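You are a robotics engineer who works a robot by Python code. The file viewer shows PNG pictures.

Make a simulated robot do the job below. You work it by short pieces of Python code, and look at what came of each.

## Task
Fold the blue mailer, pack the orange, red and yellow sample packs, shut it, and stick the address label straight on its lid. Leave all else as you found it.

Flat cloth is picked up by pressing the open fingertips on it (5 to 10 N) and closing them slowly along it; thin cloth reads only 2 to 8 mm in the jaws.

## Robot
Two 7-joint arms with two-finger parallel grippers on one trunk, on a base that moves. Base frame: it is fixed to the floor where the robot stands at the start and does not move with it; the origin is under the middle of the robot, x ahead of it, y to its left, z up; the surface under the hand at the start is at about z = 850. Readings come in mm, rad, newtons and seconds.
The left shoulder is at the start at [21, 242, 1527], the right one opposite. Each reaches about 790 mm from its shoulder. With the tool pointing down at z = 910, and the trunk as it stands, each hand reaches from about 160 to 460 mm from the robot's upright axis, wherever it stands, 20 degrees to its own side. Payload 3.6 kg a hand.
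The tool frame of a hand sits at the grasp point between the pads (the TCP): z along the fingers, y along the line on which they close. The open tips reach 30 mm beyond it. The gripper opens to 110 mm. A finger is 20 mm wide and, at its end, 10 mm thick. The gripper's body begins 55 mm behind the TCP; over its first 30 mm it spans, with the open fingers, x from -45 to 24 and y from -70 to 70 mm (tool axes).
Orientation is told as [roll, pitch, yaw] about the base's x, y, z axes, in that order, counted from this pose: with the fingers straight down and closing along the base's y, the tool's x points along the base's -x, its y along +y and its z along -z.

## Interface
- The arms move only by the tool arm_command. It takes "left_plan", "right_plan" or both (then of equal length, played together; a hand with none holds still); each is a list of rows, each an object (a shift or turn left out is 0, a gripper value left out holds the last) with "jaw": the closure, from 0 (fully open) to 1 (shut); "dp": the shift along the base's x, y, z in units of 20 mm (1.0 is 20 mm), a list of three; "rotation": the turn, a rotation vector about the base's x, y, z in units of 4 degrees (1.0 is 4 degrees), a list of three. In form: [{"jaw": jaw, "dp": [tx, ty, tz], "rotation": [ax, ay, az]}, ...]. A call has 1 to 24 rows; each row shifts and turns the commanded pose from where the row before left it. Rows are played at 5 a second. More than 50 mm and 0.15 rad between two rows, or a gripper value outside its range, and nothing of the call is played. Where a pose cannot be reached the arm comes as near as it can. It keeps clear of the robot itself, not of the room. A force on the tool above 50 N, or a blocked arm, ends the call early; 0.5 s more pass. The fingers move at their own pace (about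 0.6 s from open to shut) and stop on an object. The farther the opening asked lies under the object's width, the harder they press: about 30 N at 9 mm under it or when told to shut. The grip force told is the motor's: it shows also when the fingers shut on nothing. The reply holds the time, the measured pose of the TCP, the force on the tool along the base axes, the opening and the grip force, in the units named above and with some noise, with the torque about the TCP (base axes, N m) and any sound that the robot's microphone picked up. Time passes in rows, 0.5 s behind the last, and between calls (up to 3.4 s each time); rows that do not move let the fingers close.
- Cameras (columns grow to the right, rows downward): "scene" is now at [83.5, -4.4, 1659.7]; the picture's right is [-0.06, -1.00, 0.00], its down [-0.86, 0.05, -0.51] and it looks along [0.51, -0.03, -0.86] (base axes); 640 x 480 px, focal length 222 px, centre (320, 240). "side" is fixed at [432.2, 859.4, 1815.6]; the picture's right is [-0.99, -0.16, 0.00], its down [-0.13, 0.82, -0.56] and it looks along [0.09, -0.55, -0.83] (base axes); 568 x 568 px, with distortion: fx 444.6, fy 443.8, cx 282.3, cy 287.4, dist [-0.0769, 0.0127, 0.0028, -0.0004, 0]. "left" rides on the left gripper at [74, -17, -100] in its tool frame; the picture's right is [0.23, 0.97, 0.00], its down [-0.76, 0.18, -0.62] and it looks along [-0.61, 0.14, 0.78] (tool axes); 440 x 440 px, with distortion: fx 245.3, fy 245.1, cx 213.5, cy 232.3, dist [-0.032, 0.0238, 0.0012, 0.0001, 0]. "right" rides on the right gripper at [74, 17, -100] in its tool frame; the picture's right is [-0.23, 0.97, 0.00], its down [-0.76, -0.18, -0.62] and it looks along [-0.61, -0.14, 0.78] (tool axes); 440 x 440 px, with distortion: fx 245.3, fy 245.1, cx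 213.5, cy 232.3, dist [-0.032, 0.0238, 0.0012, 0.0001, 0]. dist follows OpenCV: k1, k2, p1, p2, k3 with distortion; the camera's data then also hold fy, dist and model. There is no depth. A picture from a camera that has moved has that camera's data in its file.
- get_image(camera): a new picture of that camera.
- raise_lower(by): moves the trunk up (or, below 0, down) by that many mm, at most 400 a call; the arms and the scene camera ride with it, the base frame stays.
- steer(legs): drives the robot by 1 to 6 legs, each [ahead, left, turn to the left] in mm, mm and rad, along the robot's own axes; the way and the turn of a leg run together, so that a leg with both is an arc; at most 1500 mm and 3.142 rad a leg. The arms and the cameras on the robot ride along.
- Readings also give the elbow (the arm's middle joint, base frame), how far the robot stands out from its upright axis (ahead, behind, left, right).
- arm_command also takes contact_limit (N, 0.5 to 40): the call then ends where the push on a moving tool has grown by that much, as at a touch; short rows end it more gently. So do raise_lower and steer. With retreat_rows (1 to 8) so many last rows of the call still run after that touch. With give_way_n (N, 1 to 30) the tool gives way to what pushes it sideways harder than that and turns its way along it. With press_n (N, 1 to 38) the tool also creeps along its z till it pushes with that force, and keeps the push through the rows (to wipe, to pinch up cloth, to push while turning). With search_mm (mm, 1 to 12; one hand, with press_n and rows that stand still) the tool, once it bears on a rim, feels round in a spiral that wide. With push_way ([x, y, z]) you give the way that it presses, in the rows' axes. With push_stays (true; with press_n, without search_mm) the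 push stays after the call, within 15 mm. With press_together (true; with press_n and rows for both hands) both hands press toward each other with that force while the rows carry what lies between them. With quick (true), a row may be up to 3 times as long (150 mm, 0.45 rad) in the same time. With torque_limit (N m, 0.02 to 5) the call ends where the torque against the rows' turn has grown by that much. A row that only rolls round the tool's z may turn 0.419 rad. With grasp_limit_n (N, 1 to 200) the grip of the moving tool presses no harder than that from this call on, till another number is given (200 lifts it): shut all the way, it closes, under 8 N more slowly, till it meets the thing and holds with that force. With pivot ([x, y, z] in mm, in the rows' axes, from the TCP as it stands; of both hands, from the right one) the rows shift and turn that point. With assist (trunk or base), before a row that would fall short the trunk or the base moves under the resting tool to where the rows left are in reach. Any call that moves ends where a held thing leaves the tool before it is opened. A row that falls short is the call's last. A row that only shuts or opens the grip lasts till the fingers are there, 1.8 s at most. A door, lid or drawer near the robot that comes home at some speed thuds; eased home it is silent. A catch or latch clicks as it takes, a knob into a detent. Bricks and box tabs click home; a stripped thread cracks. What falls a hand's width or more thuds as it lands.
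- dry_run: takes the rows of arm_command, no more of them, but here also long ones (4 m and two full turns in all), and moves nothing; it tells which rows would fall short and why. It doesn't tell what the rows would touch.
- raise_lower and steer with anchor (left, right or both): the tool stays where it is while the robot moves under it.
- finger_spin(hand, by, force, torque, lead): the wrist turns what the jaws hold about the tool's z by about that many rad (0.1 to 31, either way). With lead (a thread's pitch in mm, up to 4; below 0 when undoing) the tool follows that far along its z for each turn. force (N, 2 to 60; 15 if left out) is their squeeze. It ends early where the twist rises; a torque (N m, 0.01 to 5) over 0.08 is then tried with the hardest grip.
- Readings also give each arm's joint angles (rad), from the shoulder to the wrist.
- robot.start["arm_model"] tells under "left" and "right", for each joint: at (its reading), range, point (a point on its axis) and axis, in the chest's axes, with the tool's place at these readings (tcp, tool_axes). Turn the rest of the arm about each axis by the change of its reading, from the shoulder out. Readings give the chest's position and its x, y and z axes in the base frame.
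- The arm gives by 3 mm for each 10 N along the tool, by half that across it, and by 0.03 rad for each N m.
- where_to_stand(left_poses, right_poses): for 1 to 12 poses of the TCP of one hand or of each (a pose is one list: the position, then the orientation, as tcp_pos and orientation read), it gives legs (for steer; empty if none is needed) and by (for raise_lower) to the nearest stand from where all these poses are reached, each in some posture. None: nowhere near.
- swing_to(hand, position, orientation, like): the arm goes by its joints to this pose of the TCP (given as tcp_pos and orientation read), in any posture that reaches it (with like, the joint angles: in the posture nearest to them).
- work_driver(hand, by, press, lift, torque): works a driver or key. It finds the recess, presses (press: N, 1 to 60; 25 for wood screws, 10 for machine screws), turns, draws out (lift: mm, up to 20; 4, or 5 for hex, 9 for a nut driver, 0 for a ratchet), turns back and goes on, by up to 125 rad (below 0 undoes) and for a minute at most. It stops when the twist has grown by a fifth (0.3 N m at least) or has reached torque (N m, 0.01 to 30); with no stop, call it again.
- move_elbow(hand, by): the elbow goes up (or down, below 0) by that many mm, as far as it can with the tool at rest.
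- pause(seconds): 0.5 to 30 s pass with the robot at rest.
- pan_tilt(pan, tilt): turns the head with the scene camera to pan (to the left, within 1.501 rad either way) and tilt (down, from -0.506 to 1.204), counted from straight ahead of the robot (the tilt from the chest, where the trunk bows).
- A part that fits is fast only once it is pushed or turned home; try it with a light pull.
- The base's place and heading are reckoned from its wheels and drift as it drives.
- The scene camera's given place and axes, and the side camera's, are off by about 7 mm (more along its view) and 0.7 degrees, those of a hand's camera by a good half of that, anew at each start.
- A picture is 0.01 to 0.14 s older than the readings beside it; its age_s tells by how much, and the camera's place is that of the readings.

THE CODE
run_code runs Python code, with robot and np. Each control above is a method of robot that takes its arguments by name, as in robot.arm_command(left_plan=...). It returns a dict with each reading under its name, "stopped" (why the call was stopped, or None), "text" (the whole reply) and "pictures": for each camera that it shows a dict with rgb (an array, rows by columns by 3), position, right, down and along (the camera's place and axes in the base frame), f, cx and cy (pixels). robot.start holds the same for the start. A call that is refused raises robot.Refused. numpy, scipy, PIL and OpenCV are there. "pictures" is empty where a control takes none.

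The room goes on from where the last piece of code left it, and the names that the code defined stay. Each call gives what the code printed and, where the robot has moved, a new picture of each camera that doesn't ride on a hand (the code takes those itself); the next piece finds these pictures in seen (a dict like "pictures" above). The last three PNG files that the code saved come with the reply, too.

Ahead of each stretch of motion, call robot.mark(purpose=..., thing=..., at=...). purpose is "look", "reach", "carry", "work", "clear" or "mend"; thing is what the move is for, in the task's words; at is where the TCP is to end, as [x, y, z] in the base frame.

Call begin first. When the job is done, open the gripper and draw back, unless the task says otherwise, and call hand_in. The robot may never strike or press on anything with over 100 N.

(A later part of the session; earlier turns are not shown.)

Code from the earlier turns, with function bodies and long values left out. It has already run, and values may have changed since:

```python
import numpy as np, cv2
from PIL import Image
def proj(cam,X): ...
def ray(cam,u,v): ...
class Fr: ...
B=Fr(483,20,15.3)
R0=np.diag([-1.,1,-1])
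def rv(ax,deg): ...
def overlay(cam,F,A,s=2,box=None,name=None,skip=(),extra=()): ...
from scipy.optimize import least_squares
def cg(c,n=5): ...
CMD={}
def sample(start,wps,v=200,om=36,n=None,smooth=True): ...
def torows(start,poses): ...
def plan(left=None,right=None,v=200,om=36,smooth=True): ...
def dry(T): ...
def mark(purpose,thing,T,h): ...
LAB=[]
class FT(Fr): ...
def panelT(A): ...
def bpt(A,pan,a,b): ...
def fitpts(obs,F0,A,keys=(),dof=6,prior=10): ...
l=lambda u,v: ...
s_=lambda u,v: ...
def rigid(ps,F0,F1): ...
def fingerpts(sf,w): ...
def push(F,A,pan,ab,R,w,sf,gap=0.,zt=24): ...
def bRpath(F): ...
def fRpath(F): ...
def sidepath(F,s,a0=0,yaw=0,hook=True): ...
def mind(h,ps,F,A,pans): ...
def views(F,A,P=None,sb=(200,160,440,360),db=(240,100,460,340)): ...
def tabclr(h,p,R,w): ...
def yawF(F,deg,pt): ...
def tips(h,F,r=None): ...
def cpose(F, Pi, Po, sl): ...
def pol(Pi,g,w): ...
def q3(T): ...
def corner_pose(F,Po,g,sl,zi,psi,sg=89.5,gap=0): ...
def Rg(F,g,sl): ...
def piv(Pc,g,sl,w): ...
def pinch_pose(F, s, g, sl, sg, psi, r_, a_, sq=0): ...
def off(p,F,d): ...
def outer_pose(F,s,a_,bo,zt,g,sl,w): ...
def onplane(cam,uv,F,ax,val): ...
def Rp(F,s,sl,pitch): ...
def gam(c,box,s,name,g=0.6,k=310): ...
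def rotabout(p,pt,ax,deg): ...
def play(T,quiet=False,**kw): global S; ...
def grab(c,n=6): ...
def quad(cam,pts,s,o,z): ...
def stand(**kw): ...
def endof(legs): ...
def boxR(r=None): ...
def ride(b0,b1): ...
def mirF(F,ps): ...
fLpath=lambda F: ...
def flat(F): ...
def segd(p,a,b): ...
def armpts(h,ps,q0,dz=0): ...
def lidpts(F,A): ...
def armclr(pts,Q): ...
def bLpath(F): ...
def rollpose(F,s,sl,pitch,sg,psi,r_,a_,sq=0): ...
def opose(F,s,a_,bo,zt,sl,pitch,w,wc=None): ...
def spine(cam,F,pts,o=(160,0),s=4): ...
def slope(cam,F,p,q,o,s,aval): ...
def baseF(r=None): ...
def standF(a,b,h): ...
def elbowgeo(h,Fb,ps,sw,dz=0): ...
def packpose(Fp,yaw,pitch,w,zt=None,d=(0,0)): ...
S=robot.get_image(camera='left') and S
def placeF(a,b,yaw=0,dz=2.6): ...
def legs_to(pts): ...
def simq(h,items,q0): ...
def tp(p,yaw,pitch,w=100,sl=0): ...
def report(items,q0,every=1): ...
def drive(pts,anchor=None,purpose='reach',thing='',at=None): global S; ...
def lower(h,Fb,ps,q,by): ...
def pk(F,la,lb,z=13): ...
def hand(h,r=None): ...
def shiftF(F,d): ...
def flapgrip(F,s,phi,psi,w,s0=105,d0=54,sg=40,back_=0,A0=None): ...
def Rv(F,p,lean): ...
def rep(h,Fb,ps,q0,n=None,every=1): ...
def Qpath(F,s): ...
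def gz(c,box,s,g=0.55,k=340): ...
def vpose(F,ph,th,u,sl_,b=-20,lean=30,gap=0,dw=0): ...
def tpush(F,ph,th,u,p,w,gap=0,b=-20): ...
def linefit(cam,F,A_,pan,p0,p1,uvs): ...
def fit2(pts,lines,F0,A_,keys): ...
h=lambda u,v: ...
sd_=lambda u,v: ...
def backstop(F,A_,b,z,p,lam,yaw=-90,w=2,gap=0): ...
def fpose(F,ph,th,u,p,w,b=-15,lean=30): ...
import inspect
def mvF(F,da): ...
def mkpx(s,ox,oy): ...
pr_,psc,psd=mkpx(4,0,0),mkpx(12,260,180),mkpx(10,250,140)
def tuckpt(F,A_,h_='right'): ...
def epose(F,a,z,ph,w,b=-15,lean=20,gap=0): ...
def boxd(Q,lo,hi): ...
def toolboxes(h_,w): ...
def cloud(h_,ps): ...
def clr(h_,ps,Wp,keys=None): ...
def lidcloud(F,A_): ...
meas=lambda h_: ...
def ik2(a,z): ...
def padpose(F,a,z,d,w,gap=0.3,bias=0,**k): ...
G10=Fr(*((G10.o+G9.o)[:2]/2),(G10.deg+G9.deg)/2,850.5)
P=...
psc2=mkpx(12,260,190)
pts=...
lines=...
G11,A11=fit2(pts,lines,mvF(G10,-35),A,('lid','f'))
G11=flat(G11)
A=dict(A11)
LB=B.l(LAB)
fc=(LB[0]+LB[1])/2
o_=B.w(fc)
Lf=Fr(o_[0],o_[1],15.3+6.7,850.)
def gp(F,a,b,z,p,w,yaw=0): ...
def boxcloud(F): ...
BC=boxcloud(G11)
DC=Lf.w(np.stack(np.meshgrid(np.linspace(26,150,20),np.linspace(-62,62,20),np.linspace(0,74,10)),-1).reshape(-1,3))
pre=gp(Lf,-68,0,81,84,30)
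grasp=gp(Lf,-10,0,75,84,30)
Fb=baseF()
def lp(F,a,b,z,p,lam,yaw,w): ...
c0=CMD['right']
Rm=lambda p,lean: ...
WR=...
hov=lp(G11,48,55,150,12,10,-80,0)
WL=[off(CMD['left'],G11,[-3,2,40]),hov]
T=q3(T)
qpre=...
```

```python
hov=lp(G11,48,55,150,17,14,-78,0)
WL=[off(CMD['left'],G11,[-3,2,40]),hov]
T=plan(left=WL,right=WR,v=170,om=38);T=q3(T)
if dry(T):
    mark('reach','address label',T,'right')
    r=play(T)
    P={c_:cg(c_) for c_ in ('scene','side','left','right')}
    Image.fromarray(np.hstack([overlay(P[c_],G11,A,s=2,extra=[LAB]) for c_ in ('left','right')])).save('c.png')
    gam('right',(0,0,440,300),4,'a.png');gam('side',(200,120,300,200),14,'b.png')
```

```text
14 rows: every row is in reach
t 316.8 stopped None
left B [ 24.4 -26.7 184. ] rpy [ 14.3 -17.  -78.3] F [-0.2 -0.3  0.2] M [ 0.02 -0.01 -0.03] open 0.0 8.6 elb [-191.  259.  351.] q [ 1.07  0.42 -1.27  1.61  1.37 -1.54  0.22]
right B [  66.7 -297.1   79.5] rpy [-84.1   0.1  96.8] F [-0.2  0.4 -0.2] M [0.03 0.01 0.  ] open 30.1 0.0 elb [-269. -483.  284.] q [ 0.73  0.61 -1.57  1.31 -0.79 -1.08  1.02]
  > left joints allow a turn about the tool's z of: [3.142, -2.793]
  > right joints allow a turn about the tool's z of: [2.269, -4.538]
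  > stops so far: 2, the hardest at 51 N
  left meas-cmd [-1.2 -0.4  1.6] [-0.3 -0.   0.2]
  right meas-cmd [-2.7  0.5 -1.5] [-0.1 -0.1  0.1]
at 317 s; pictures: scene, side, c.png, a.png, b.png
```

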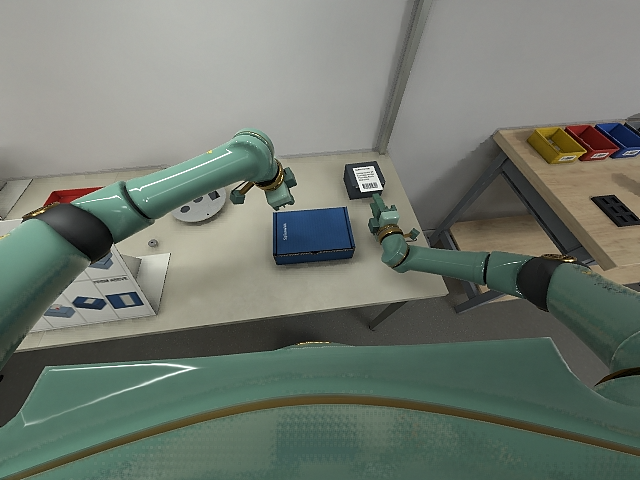

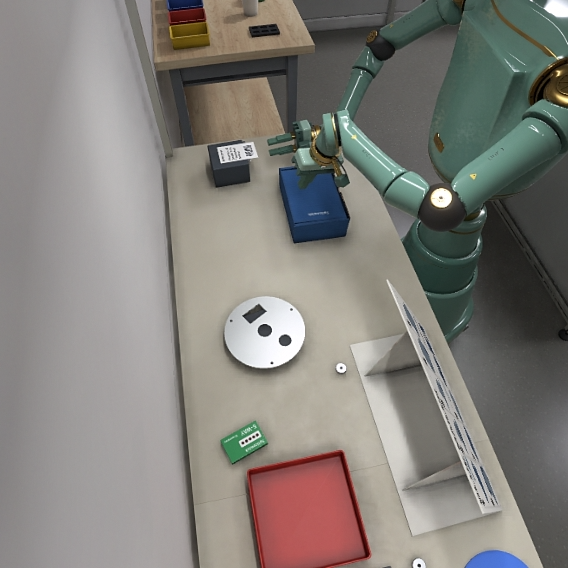

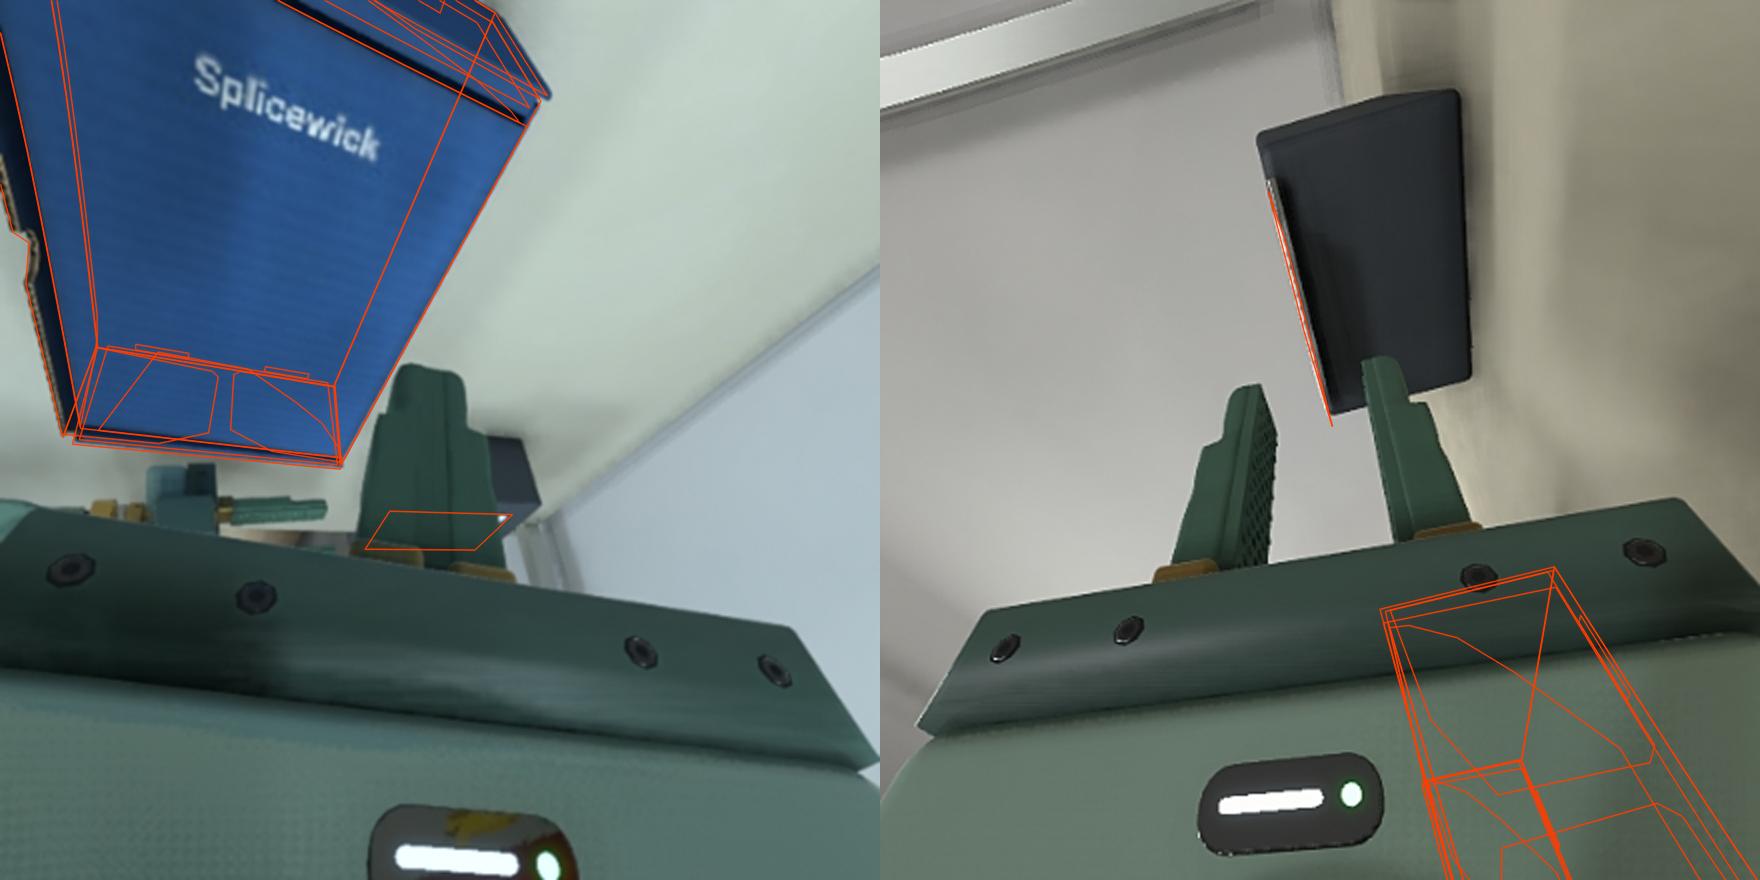

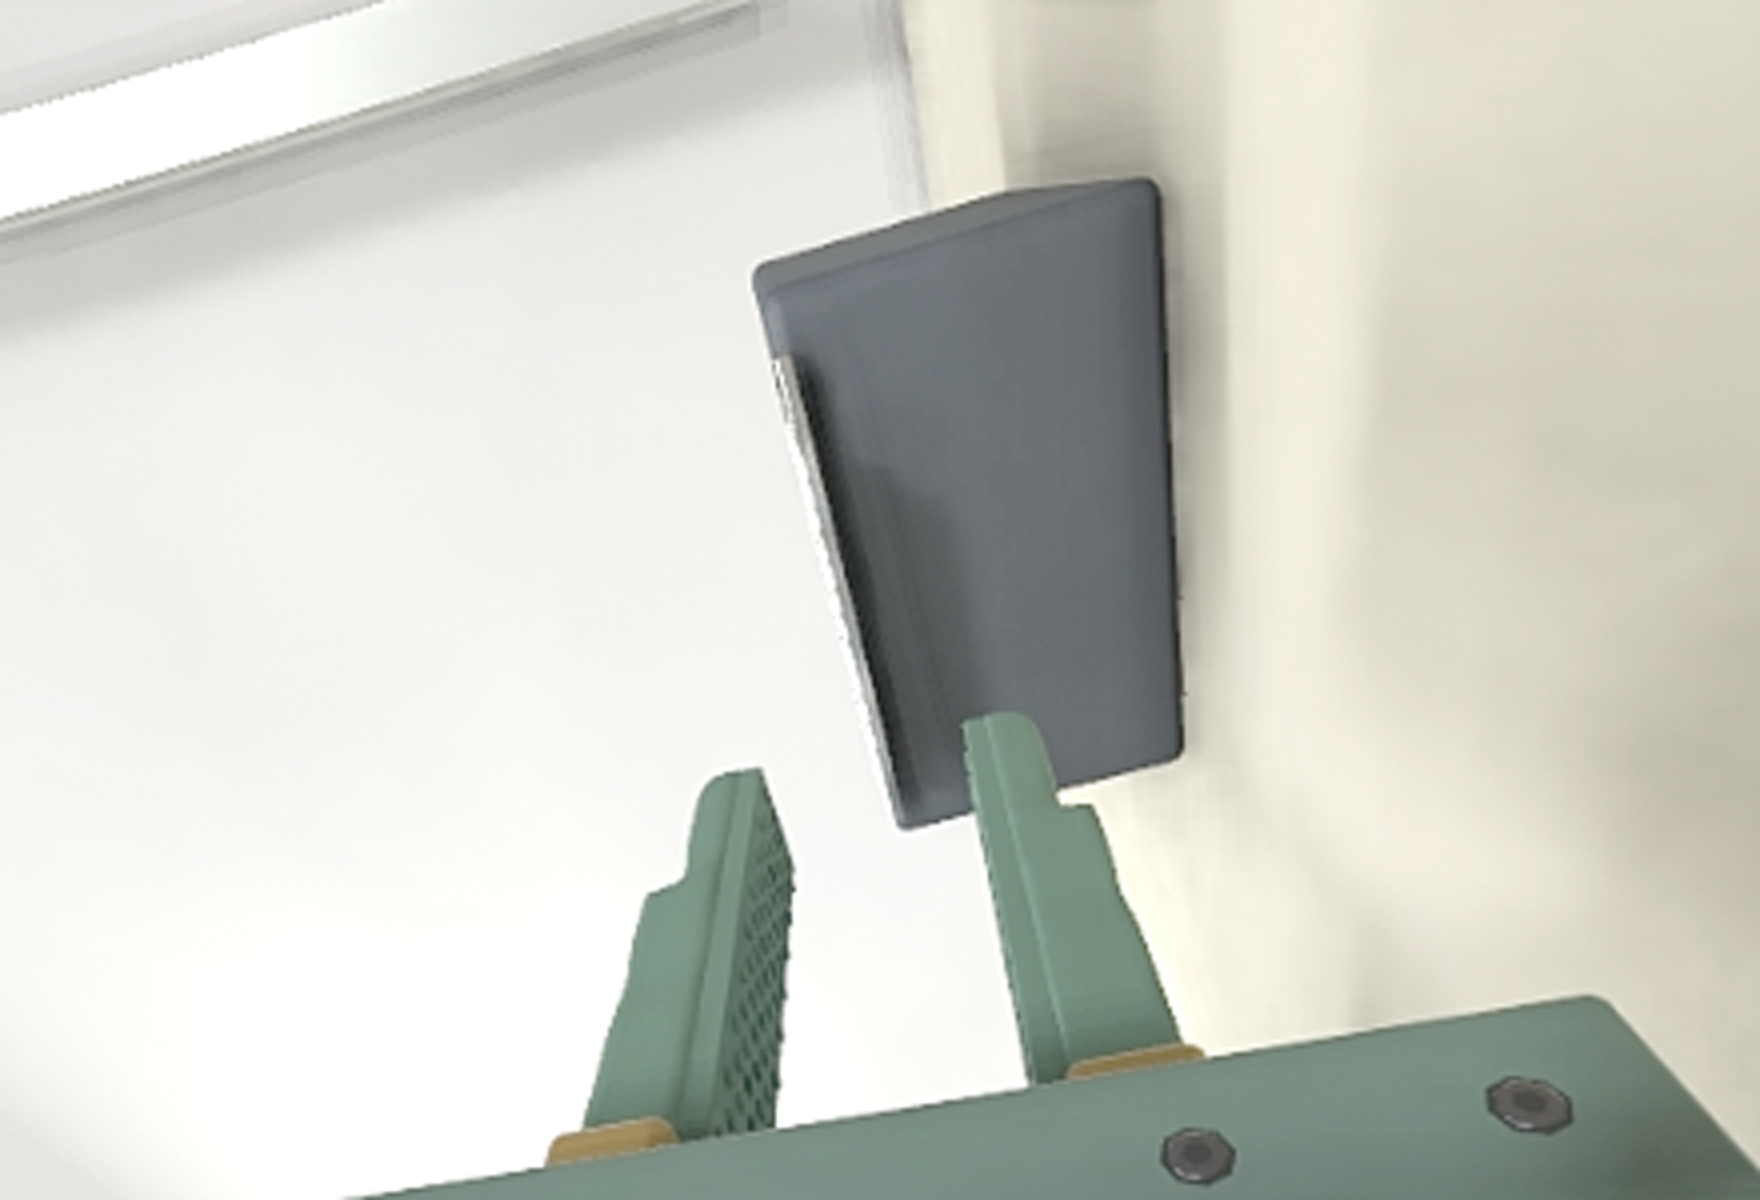

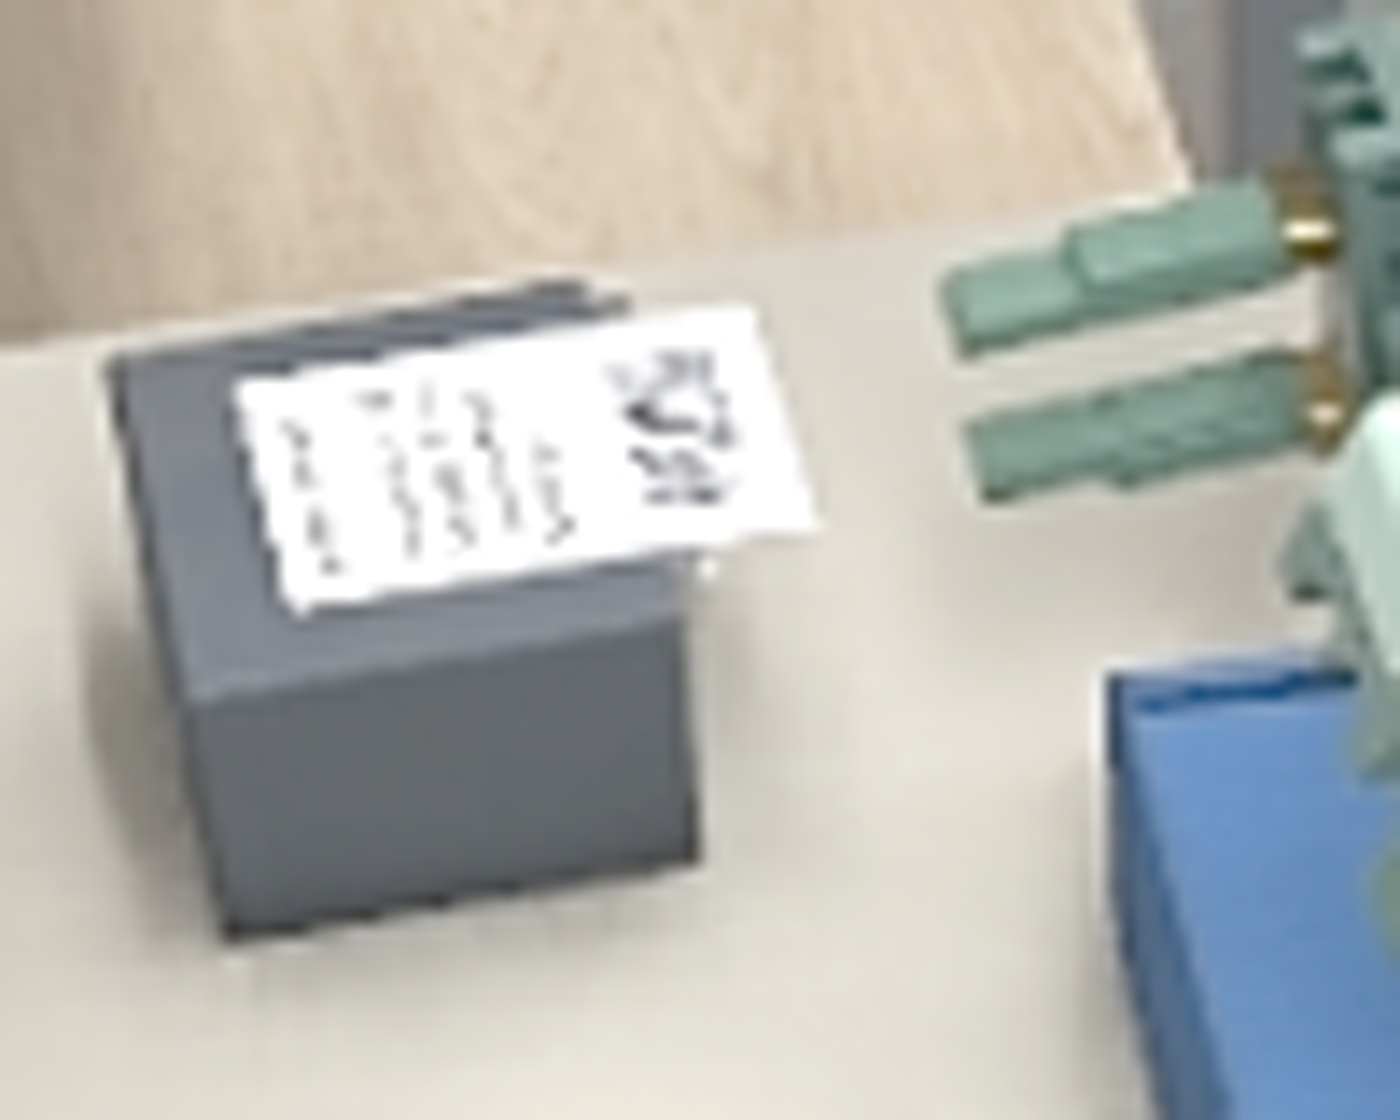

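```python
from scipy.ndimage import map_coordinates
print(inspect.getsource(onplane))
P={c_:cg(c_,12) for c_ in ('scene','side','left','right')}
def edgepts(cam,W0,W1,n=24,rng=3,sign=0,ch=None):
    im=cam['rgb'].astype(float);im=(im/255)**2.2;g=im.mean(2) if ch is None else im@np.array(ch,float)
    Q=proj(cam,np.linspace(W0,W1,n));d=np.gradient(Q,axis=0);d/=np.linalg.norm(d,axis=1)[:,None];nn=np.c_[-d[:,1],d[:,0]];o=[]
    t=np.arange(-rng,rng+.01,.1)
    for q,v in zip(Q,nn):
        if not(3<q[0]<g.shape[1]-4 and 3<q[1]<g.shape[0]-4): continue
        pr=map_coordinates(g,[q[1]+t*v[1],q[0]+t*v[0]],order=3,mode='nearest');gr=np.gradient(pr);gr=np.abs(gr) if sign==0 else gr*sign
        i=np.argmax(gr);m=(np.abs(t-t[i])<0.9)&(gr>0.5*gr[i])
        if m.any(): o.append(q+v*np.sum(t[m]*gr[m])/np.sum(gr[m]))
    return np.array(o)
def edgefit(cam,F,p0,p1,**k):
    p0=np.array(p0,float);p1=np.array(p1,float);uv=edgepts(cam,F.w(p0),F.w(p1),**k)
    Q=np.array([F.l(onplane(cam,u,F.w((p0+p1)/2)[2])) for u in uv]);ax=0 if abs(p1[0]-p0[0])>abs(p1[1]-p0[1]) else 1
    x,y=Q[:,ax],Q[:,1-ax];s=least_squares(lambda z:z[0]+z[1]*(x-(p0[ax]+p1[ax])/2)-y,[y.mean(),0],loss='soft_l1',f_scale=0.4)
    return round(s.x[0],1),round(np.degrees(s.x[1])*(1 if ax==0 else -1),2),round(float(np.median(np.abs(s.fun))),2)
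cr=P['right'];print('cam',np.round(Lf.l(cr['position']),1))
for n_,uv in (('br',(1160,192)),('bl',(1183,750))): print(n_,np.round(Lf.l(onplane(cr,pr_(*uv),850.5)),1))
def ona(cam,uv,a):
    p=Lf.l(cam['position']);q=Lf.l(onplane(cam,uv,700));d=q-p;return p+d*(a-p[0])/d[0]
for n_,uv,a in (('top r',(754,272),30),('top l',(901,828),30),('bar r',(778,357),26),('bar r lo',(793,355),26),('bar l',(897,790),26),('label',(790,450),0),('label',(850,680),0)): print(n_,np.round(ona(cr,pr_(*uv),a),1))
for c_ in ('side','scene'):
    print(c_,'left',edgefit(P[c_],Lf,(35,38,74),(110,38,74)),'right',edgefit(P[c_],Lf,(35,-38,74),(110,-38,74),rng=2),'front',edgefit(P[c_],Lf,(0,-32,74),(0,32,74),rng=2),'back',edgefit(P[c_],Lf,(115,-32,74),(115,32,74),rng=2))
gam('right',(180,60,260,220),8,'a.png',g=0.9,k=270);gam('scene',(335,150,405,220),16,'b.png',g=0.8,k=270)
```

```text
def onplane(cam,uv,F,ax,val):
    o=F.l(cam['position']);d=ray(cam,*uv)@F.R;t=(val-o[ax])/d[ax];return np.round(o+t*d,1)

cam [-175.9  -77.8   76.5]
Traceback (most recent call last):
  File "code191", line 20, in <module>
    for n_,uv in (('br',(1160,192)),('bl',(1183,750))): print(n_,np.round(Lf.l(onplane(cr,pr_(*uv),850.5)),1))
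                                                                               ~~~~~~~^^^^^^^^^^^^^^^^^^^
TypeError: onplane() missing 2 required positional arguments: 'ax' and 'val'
at 317 s; pictures: none, as the robot has not moved
```

```python
def onp(cam,uv,F,ax,val):
    o=F.l(cam['position']);d=ray(cam,*uv)@F.R;t=(val-o[ax])/d[ax];return o+t*d
def edgefit(cam,F,p0,p1,**k):
    p0=np.array(p0,float);p1=np.array(p1,float);uv=edgepts(cam,F.w(p0),F.w(p1),**k)
    Q=np.array([onp(cam,u,F,2,(p0[2]+p1[2])/2) for u in uv]);ax=0 if abs(p1[0]-p0[0])>abs(p1[1]-p0[1]) else 1
    x,y=Q[:,ax],Q[:,1-ax];s=least_squares(lambda z:z[0]+z[1]*(x-(p0[ax]+p1[ax])/2)-y,[y.mean(),0],loss='soft_l1',f_scale=0.4)
    return (round(float(s.x[0]),1),round(float(np.degrees(s.x[1])*(1 if ax==0 else -1)),2),round(float(np.median(np.abs(s.fun))),2))
for n_,uv in (('br',(1160,192)),('bl',(1183,750))): print(n_,onplane(cr,pr_(*uv),Lf,2,0.5))
for n_,uv,a in (('top r',(754,272),30),('top l',(901,828),30),('bar r',(778,357),26),('bar r lo',(793,355),26),('bar l',(897,790),26),('label',(790,450),0),('label',(850,680),0)): print(n_,onplane(cr,pr_(*uv),Lf,0,a))
for c_ in ('side','scene'):
    print(c_,'left',edgefit(P[c_],Lf,(35,38,74),(110,38,74)),'right',edgefit(P[c_],Lf,(35,-38,74),(110,-38,74),rng=2),'front',edgefit(P[c_],Lf,(0,-32,74),(0,32,74),rng=2),'back',edgefit(P[c_],Lf,(115,-32,74),(115,32,74),rng=2))
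gam('right',(180,60,260,220),8,'a.png',g=0.9,k=270);gam('scene',(335,150,405,220),16,'b.png',g=0.8,k=270)
```

```text
br [ 34.3 -61.9   0.5]
bl [33.7 52.   0.5]
top r [ 30.  -67.8  74.1]
top l [30.  50.8 72.6]
bar r [ 26.  -54.7  73.7]
bar r lo [ 26.  -54.3  71. ]
bar l [26.  37.9 71.5]
label [  0.  -44.3  75.9]
label [ 0.  -2.7 75.8]
side left (38.0, 1.51, 0.6) right (-37.3, 0.24, 0.32) front (1.3, 0.64, 0.27) back (114.6, 0.15, 0.27)
scene left (34.0, 0.5, 0.2) right (-42.7, 0.67, 0.32) front (-1.5, 0.99, 0.91) back (112.8, -0.17, 0.84)
at 317 s; pictures: a.png, b.png
```

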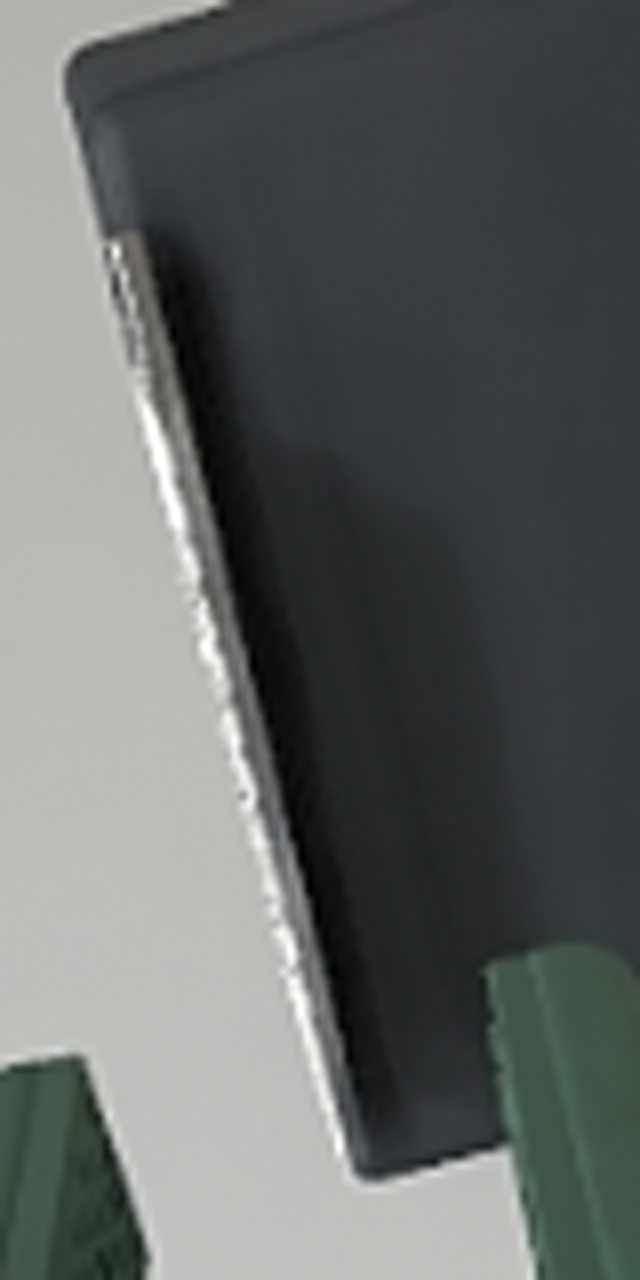

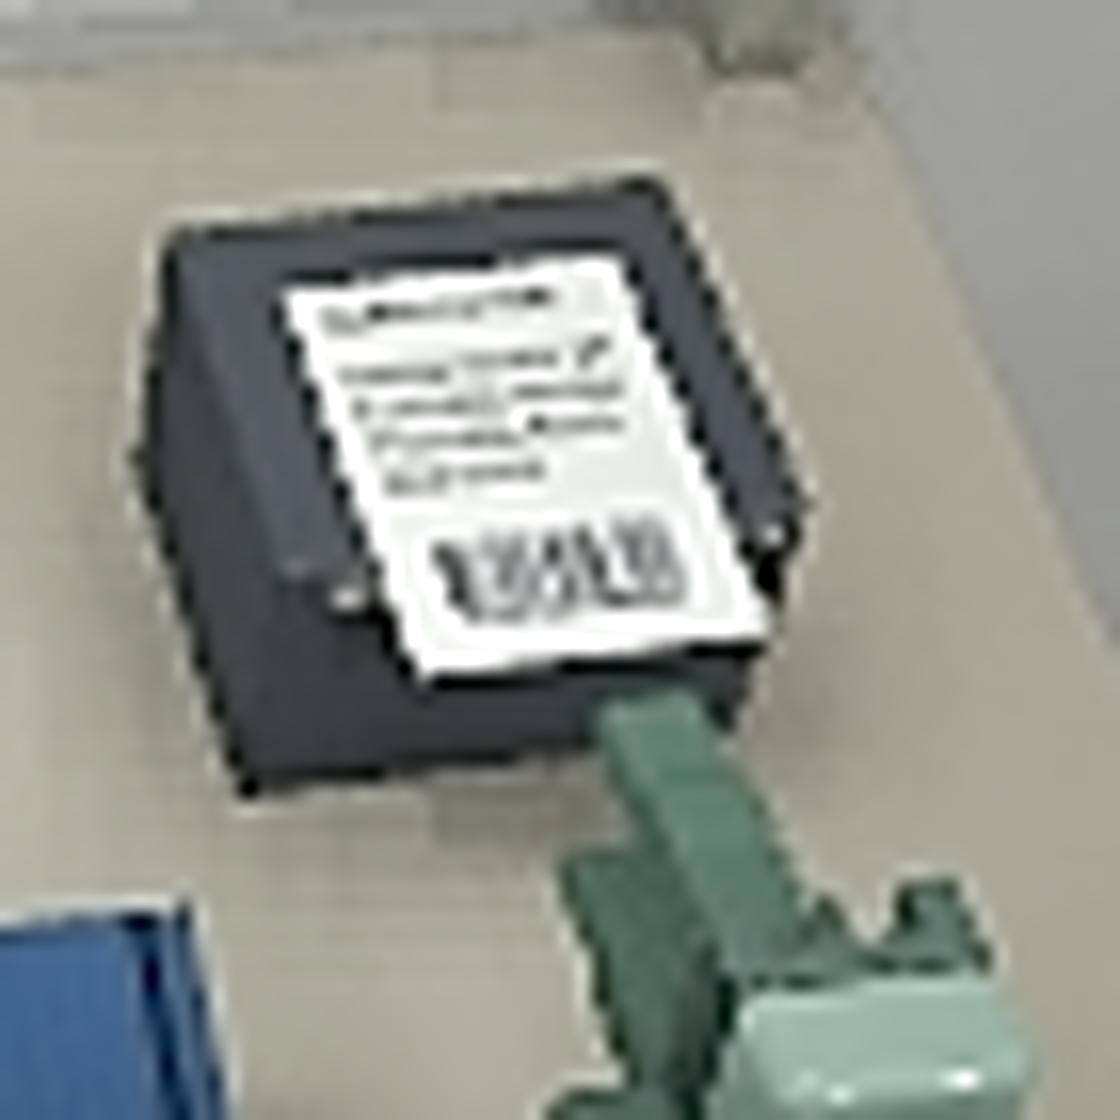

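```python
o_=Lf.w([0,-4,0]);Lg=Fr(o_[0],o_[1],Lf.deg+0.5,850.)
g1=gp(Lg,-30,0,79,85,22);g2=gp(Lg,-8,0,77,85,14)
T=plan(right=[g1,g2],v=90,om=30);T=q3(T)
T['right']+= [(g2[0],g2[1],0)]
for p_,R_,w_ in T['right']: print(np.round(Lg.l(p_+R_@[0,0,30]),1),round(w_,1))
if dry(T):
    mark('reach','address label',T,'right')
    r=play(T,grasp_limit_n=35)
    P={c_:cg(c_) for c_ in ('scene','side','left','right')}
    print(np.round(Lg.l(meas('right')[0]+meas('right')[1]@[0,0,30]),1))
    gam('right',(100,0,340,260),5,'a.png',g=0.8,k=280);gam('side',(200,120,300,200),14,'b.png',g=0.9,k=270);gam('scene',(335,150,405,220),16,'c.png',g=0.8,k=270)
```

```text
[-30.6   3.   77.7] 30.0
[-15.6   1.2  77.2] 25.3
[-0.7  0.  76.4] 22.1
[14.4 -0.3 75.2] 14.0
[21.9  0.  74.4] 14.0
[21.9  0.  74.4] 0
6 rows: every row is in reach
t 318.7 stopped None
left B [ 23.8 -26.3 184.5] rpy [ 14.5 -16.4 -78.4] F [ 0.4 -0.5 -0.2] M [ 0.04 -0.02  0.02] open 0.0 9.1 elb [-190.  257.  352.] q [ 1.08  0.42 -1.27  1.61  1.37 -1.55  0.23]
right B [ 128.4 -295.5   79.2] rpy [-85.3   0.1  97.1] F [0.  0.5 5.8] M [ 0.07 -0.19 -0.12] open 0.0 30.1 elb [-241. -442.  287.] q [ 0.81  0.46 -1.58  1.   -0.92 -0.94  1.16]
  > right joints allow a turn about the tool's z of: [1.92, -4.538]
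  > stops so far: 2, the hardest at 51 N
  right meas-cmd [-1.1 -0.9  2.2] [-0.  -0.3 -0.1]
[20.7 -0.8 76.7]
at 319 s; pictures: scene, side, a.png, b.png, c.png
```

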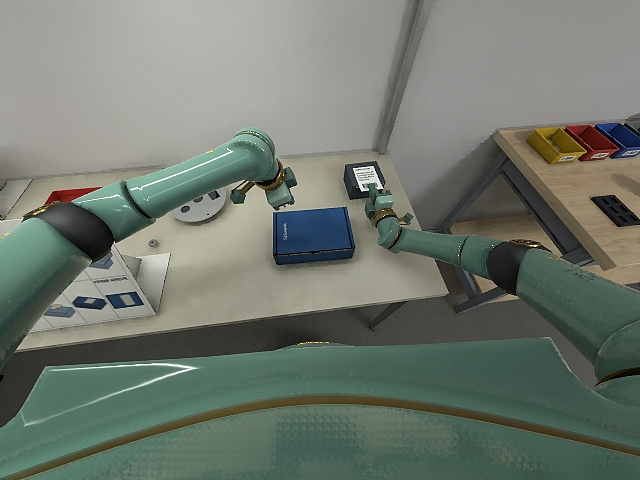

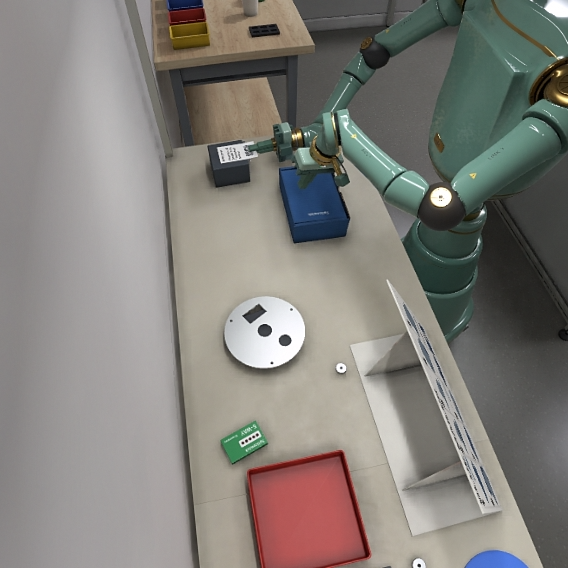

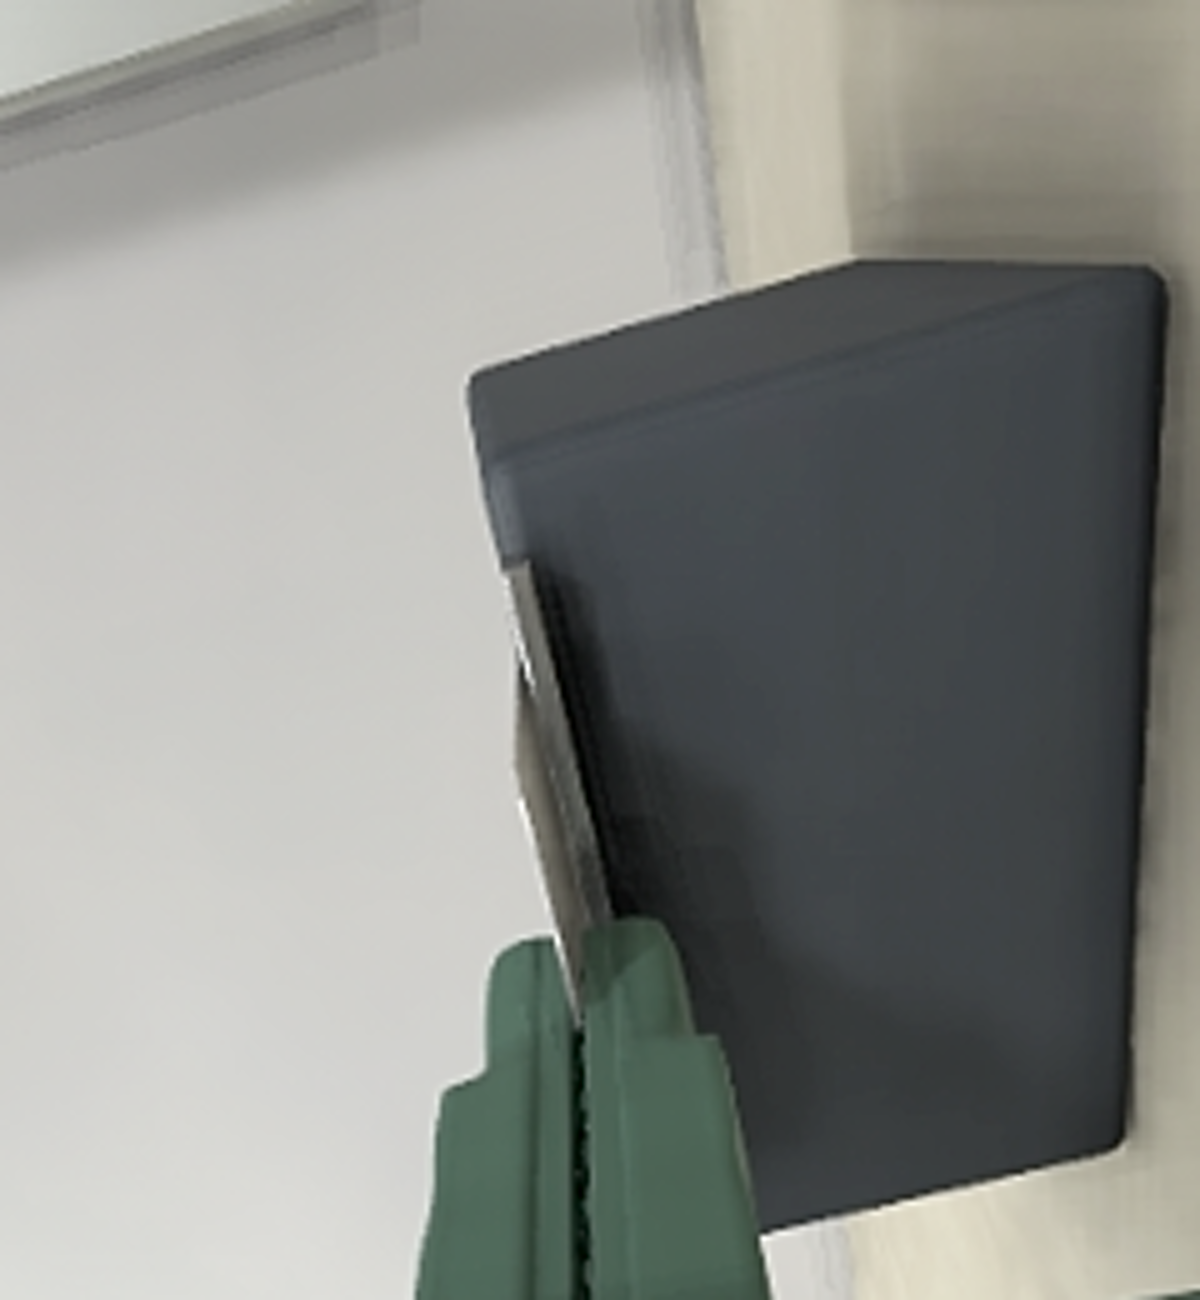

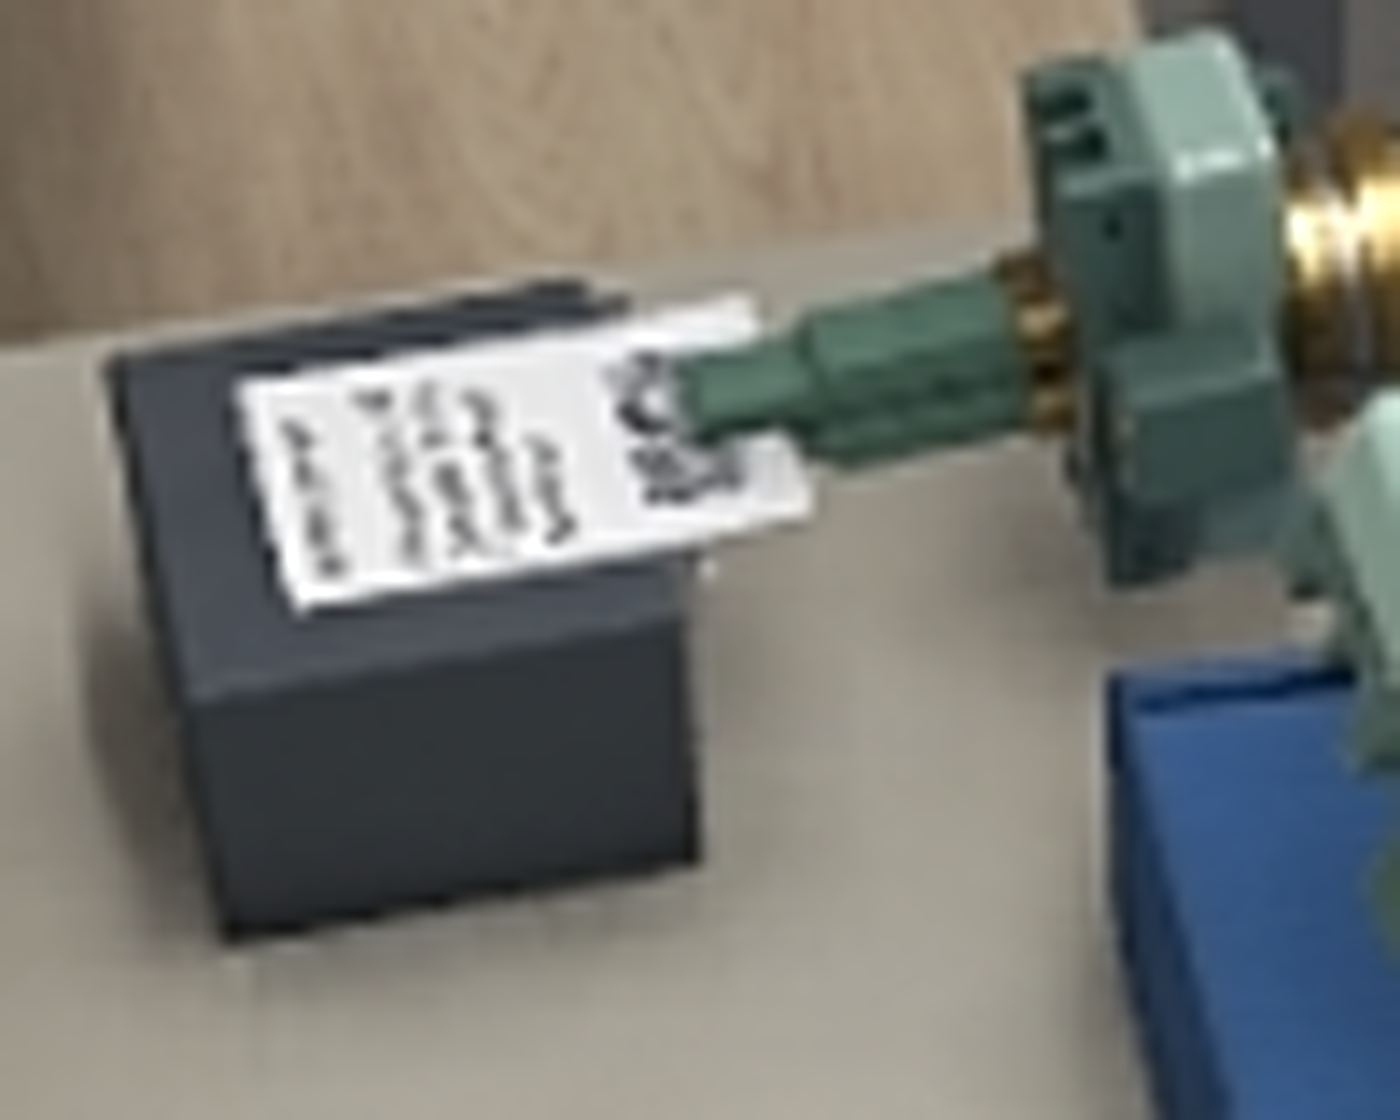

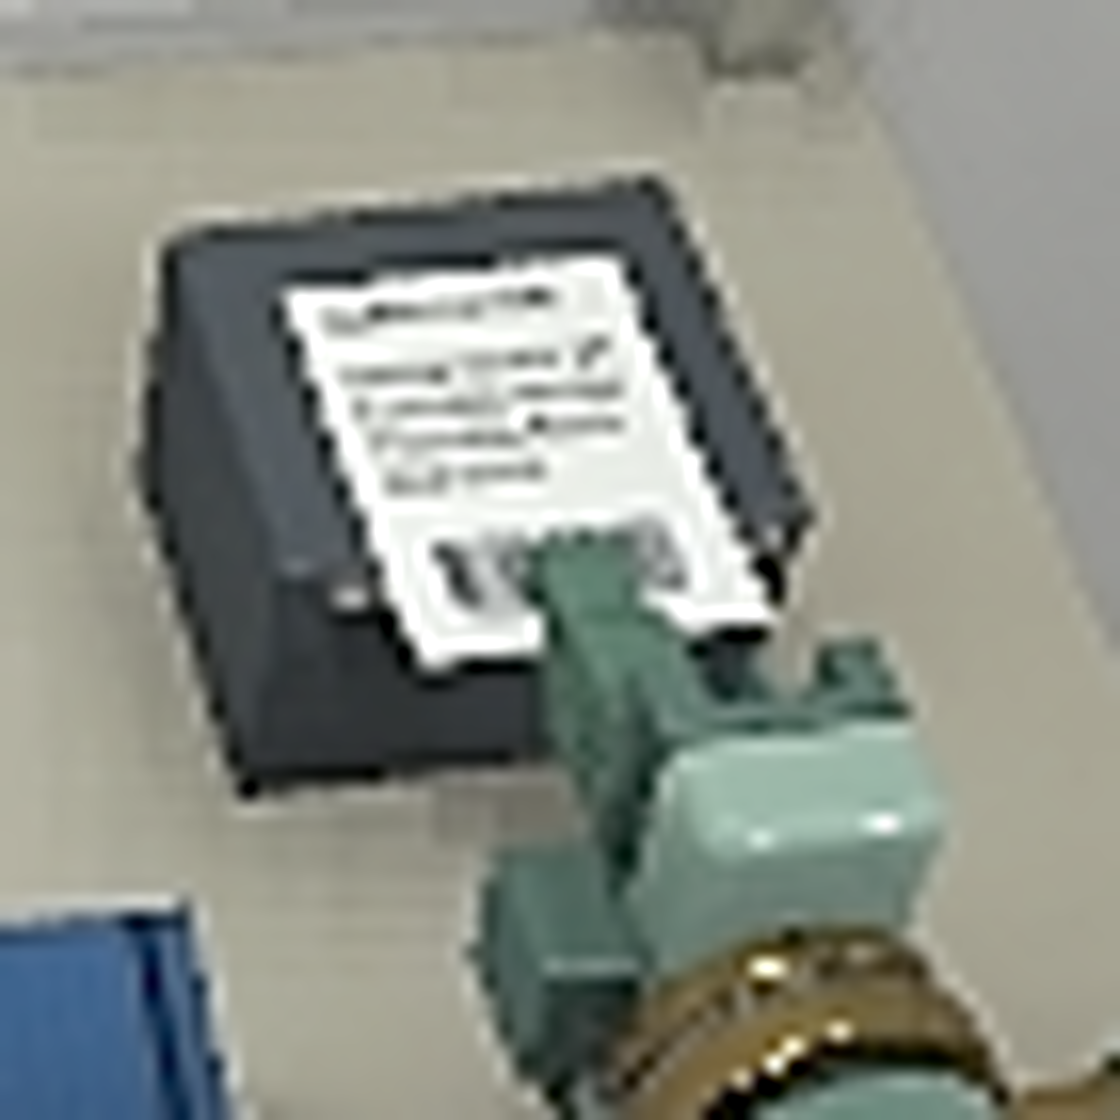

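```python
p1=gp(Lg,-7.5,0,88,84,0);p2=gp(Lg,-4,0,106,81,0)
T=plan(right=[p1,p2],v=24,om=20)
if dry(T):
    mark('carry','address label',T,'right')
    r=play(T,contact_limit=15)
    P={c_:cg(c_) for c_ in ('scene','side','left','right')}
    print(np.round(Lg.l(meas('right')[0]+meas('right')[1]@[0,0,30]),1))
    gam('right',(100,0,340,260),5,'a.png',g=0.8,k=280);gam('side',(200,120,300,200),14,'b.png',g=0.9,k=270);gam('scene',(335,150,405,220),16,'c.png',g=0.8,k=270)
```

```text
8 rows: every row is in reach
t 320.7 stopped None
left B [ 23.9 -26.1 184.3] rpy [ 14.5 -16.4 -78.4] F [-0.4 -0.4  0.4] M [ 0.04 -0.02  0.01] open 0.0 8.9 elb [-190.  257.  351.] q [ 1.08  0.42 -1.27  1.61  1.37 -1.55  0.23]
right B [ 132.3 -295.5  104.7] rpy [-81.2   0.   97.3] F [ 0.4 -0.6  0.5] M [ 0.01  0.02 -0.04] open 0.0 29.9 elb [-236. -466.  301.] q [ 0.86  0.55 -1.56  1.18 -0.74 -0.87  0.93]
  > right joints allow a turn about the tool's z of: [5.934, -4.538]
  > stops so far: 2, the hardest at 51 N
  right meas-cmd [-1.1 -1.3 -1.3] [ 0.  -0.2  0.1]
[ 24.4  -1.1 100.1]
at 321 s; pictures: scene, side, a.png, b.png, c.png
```

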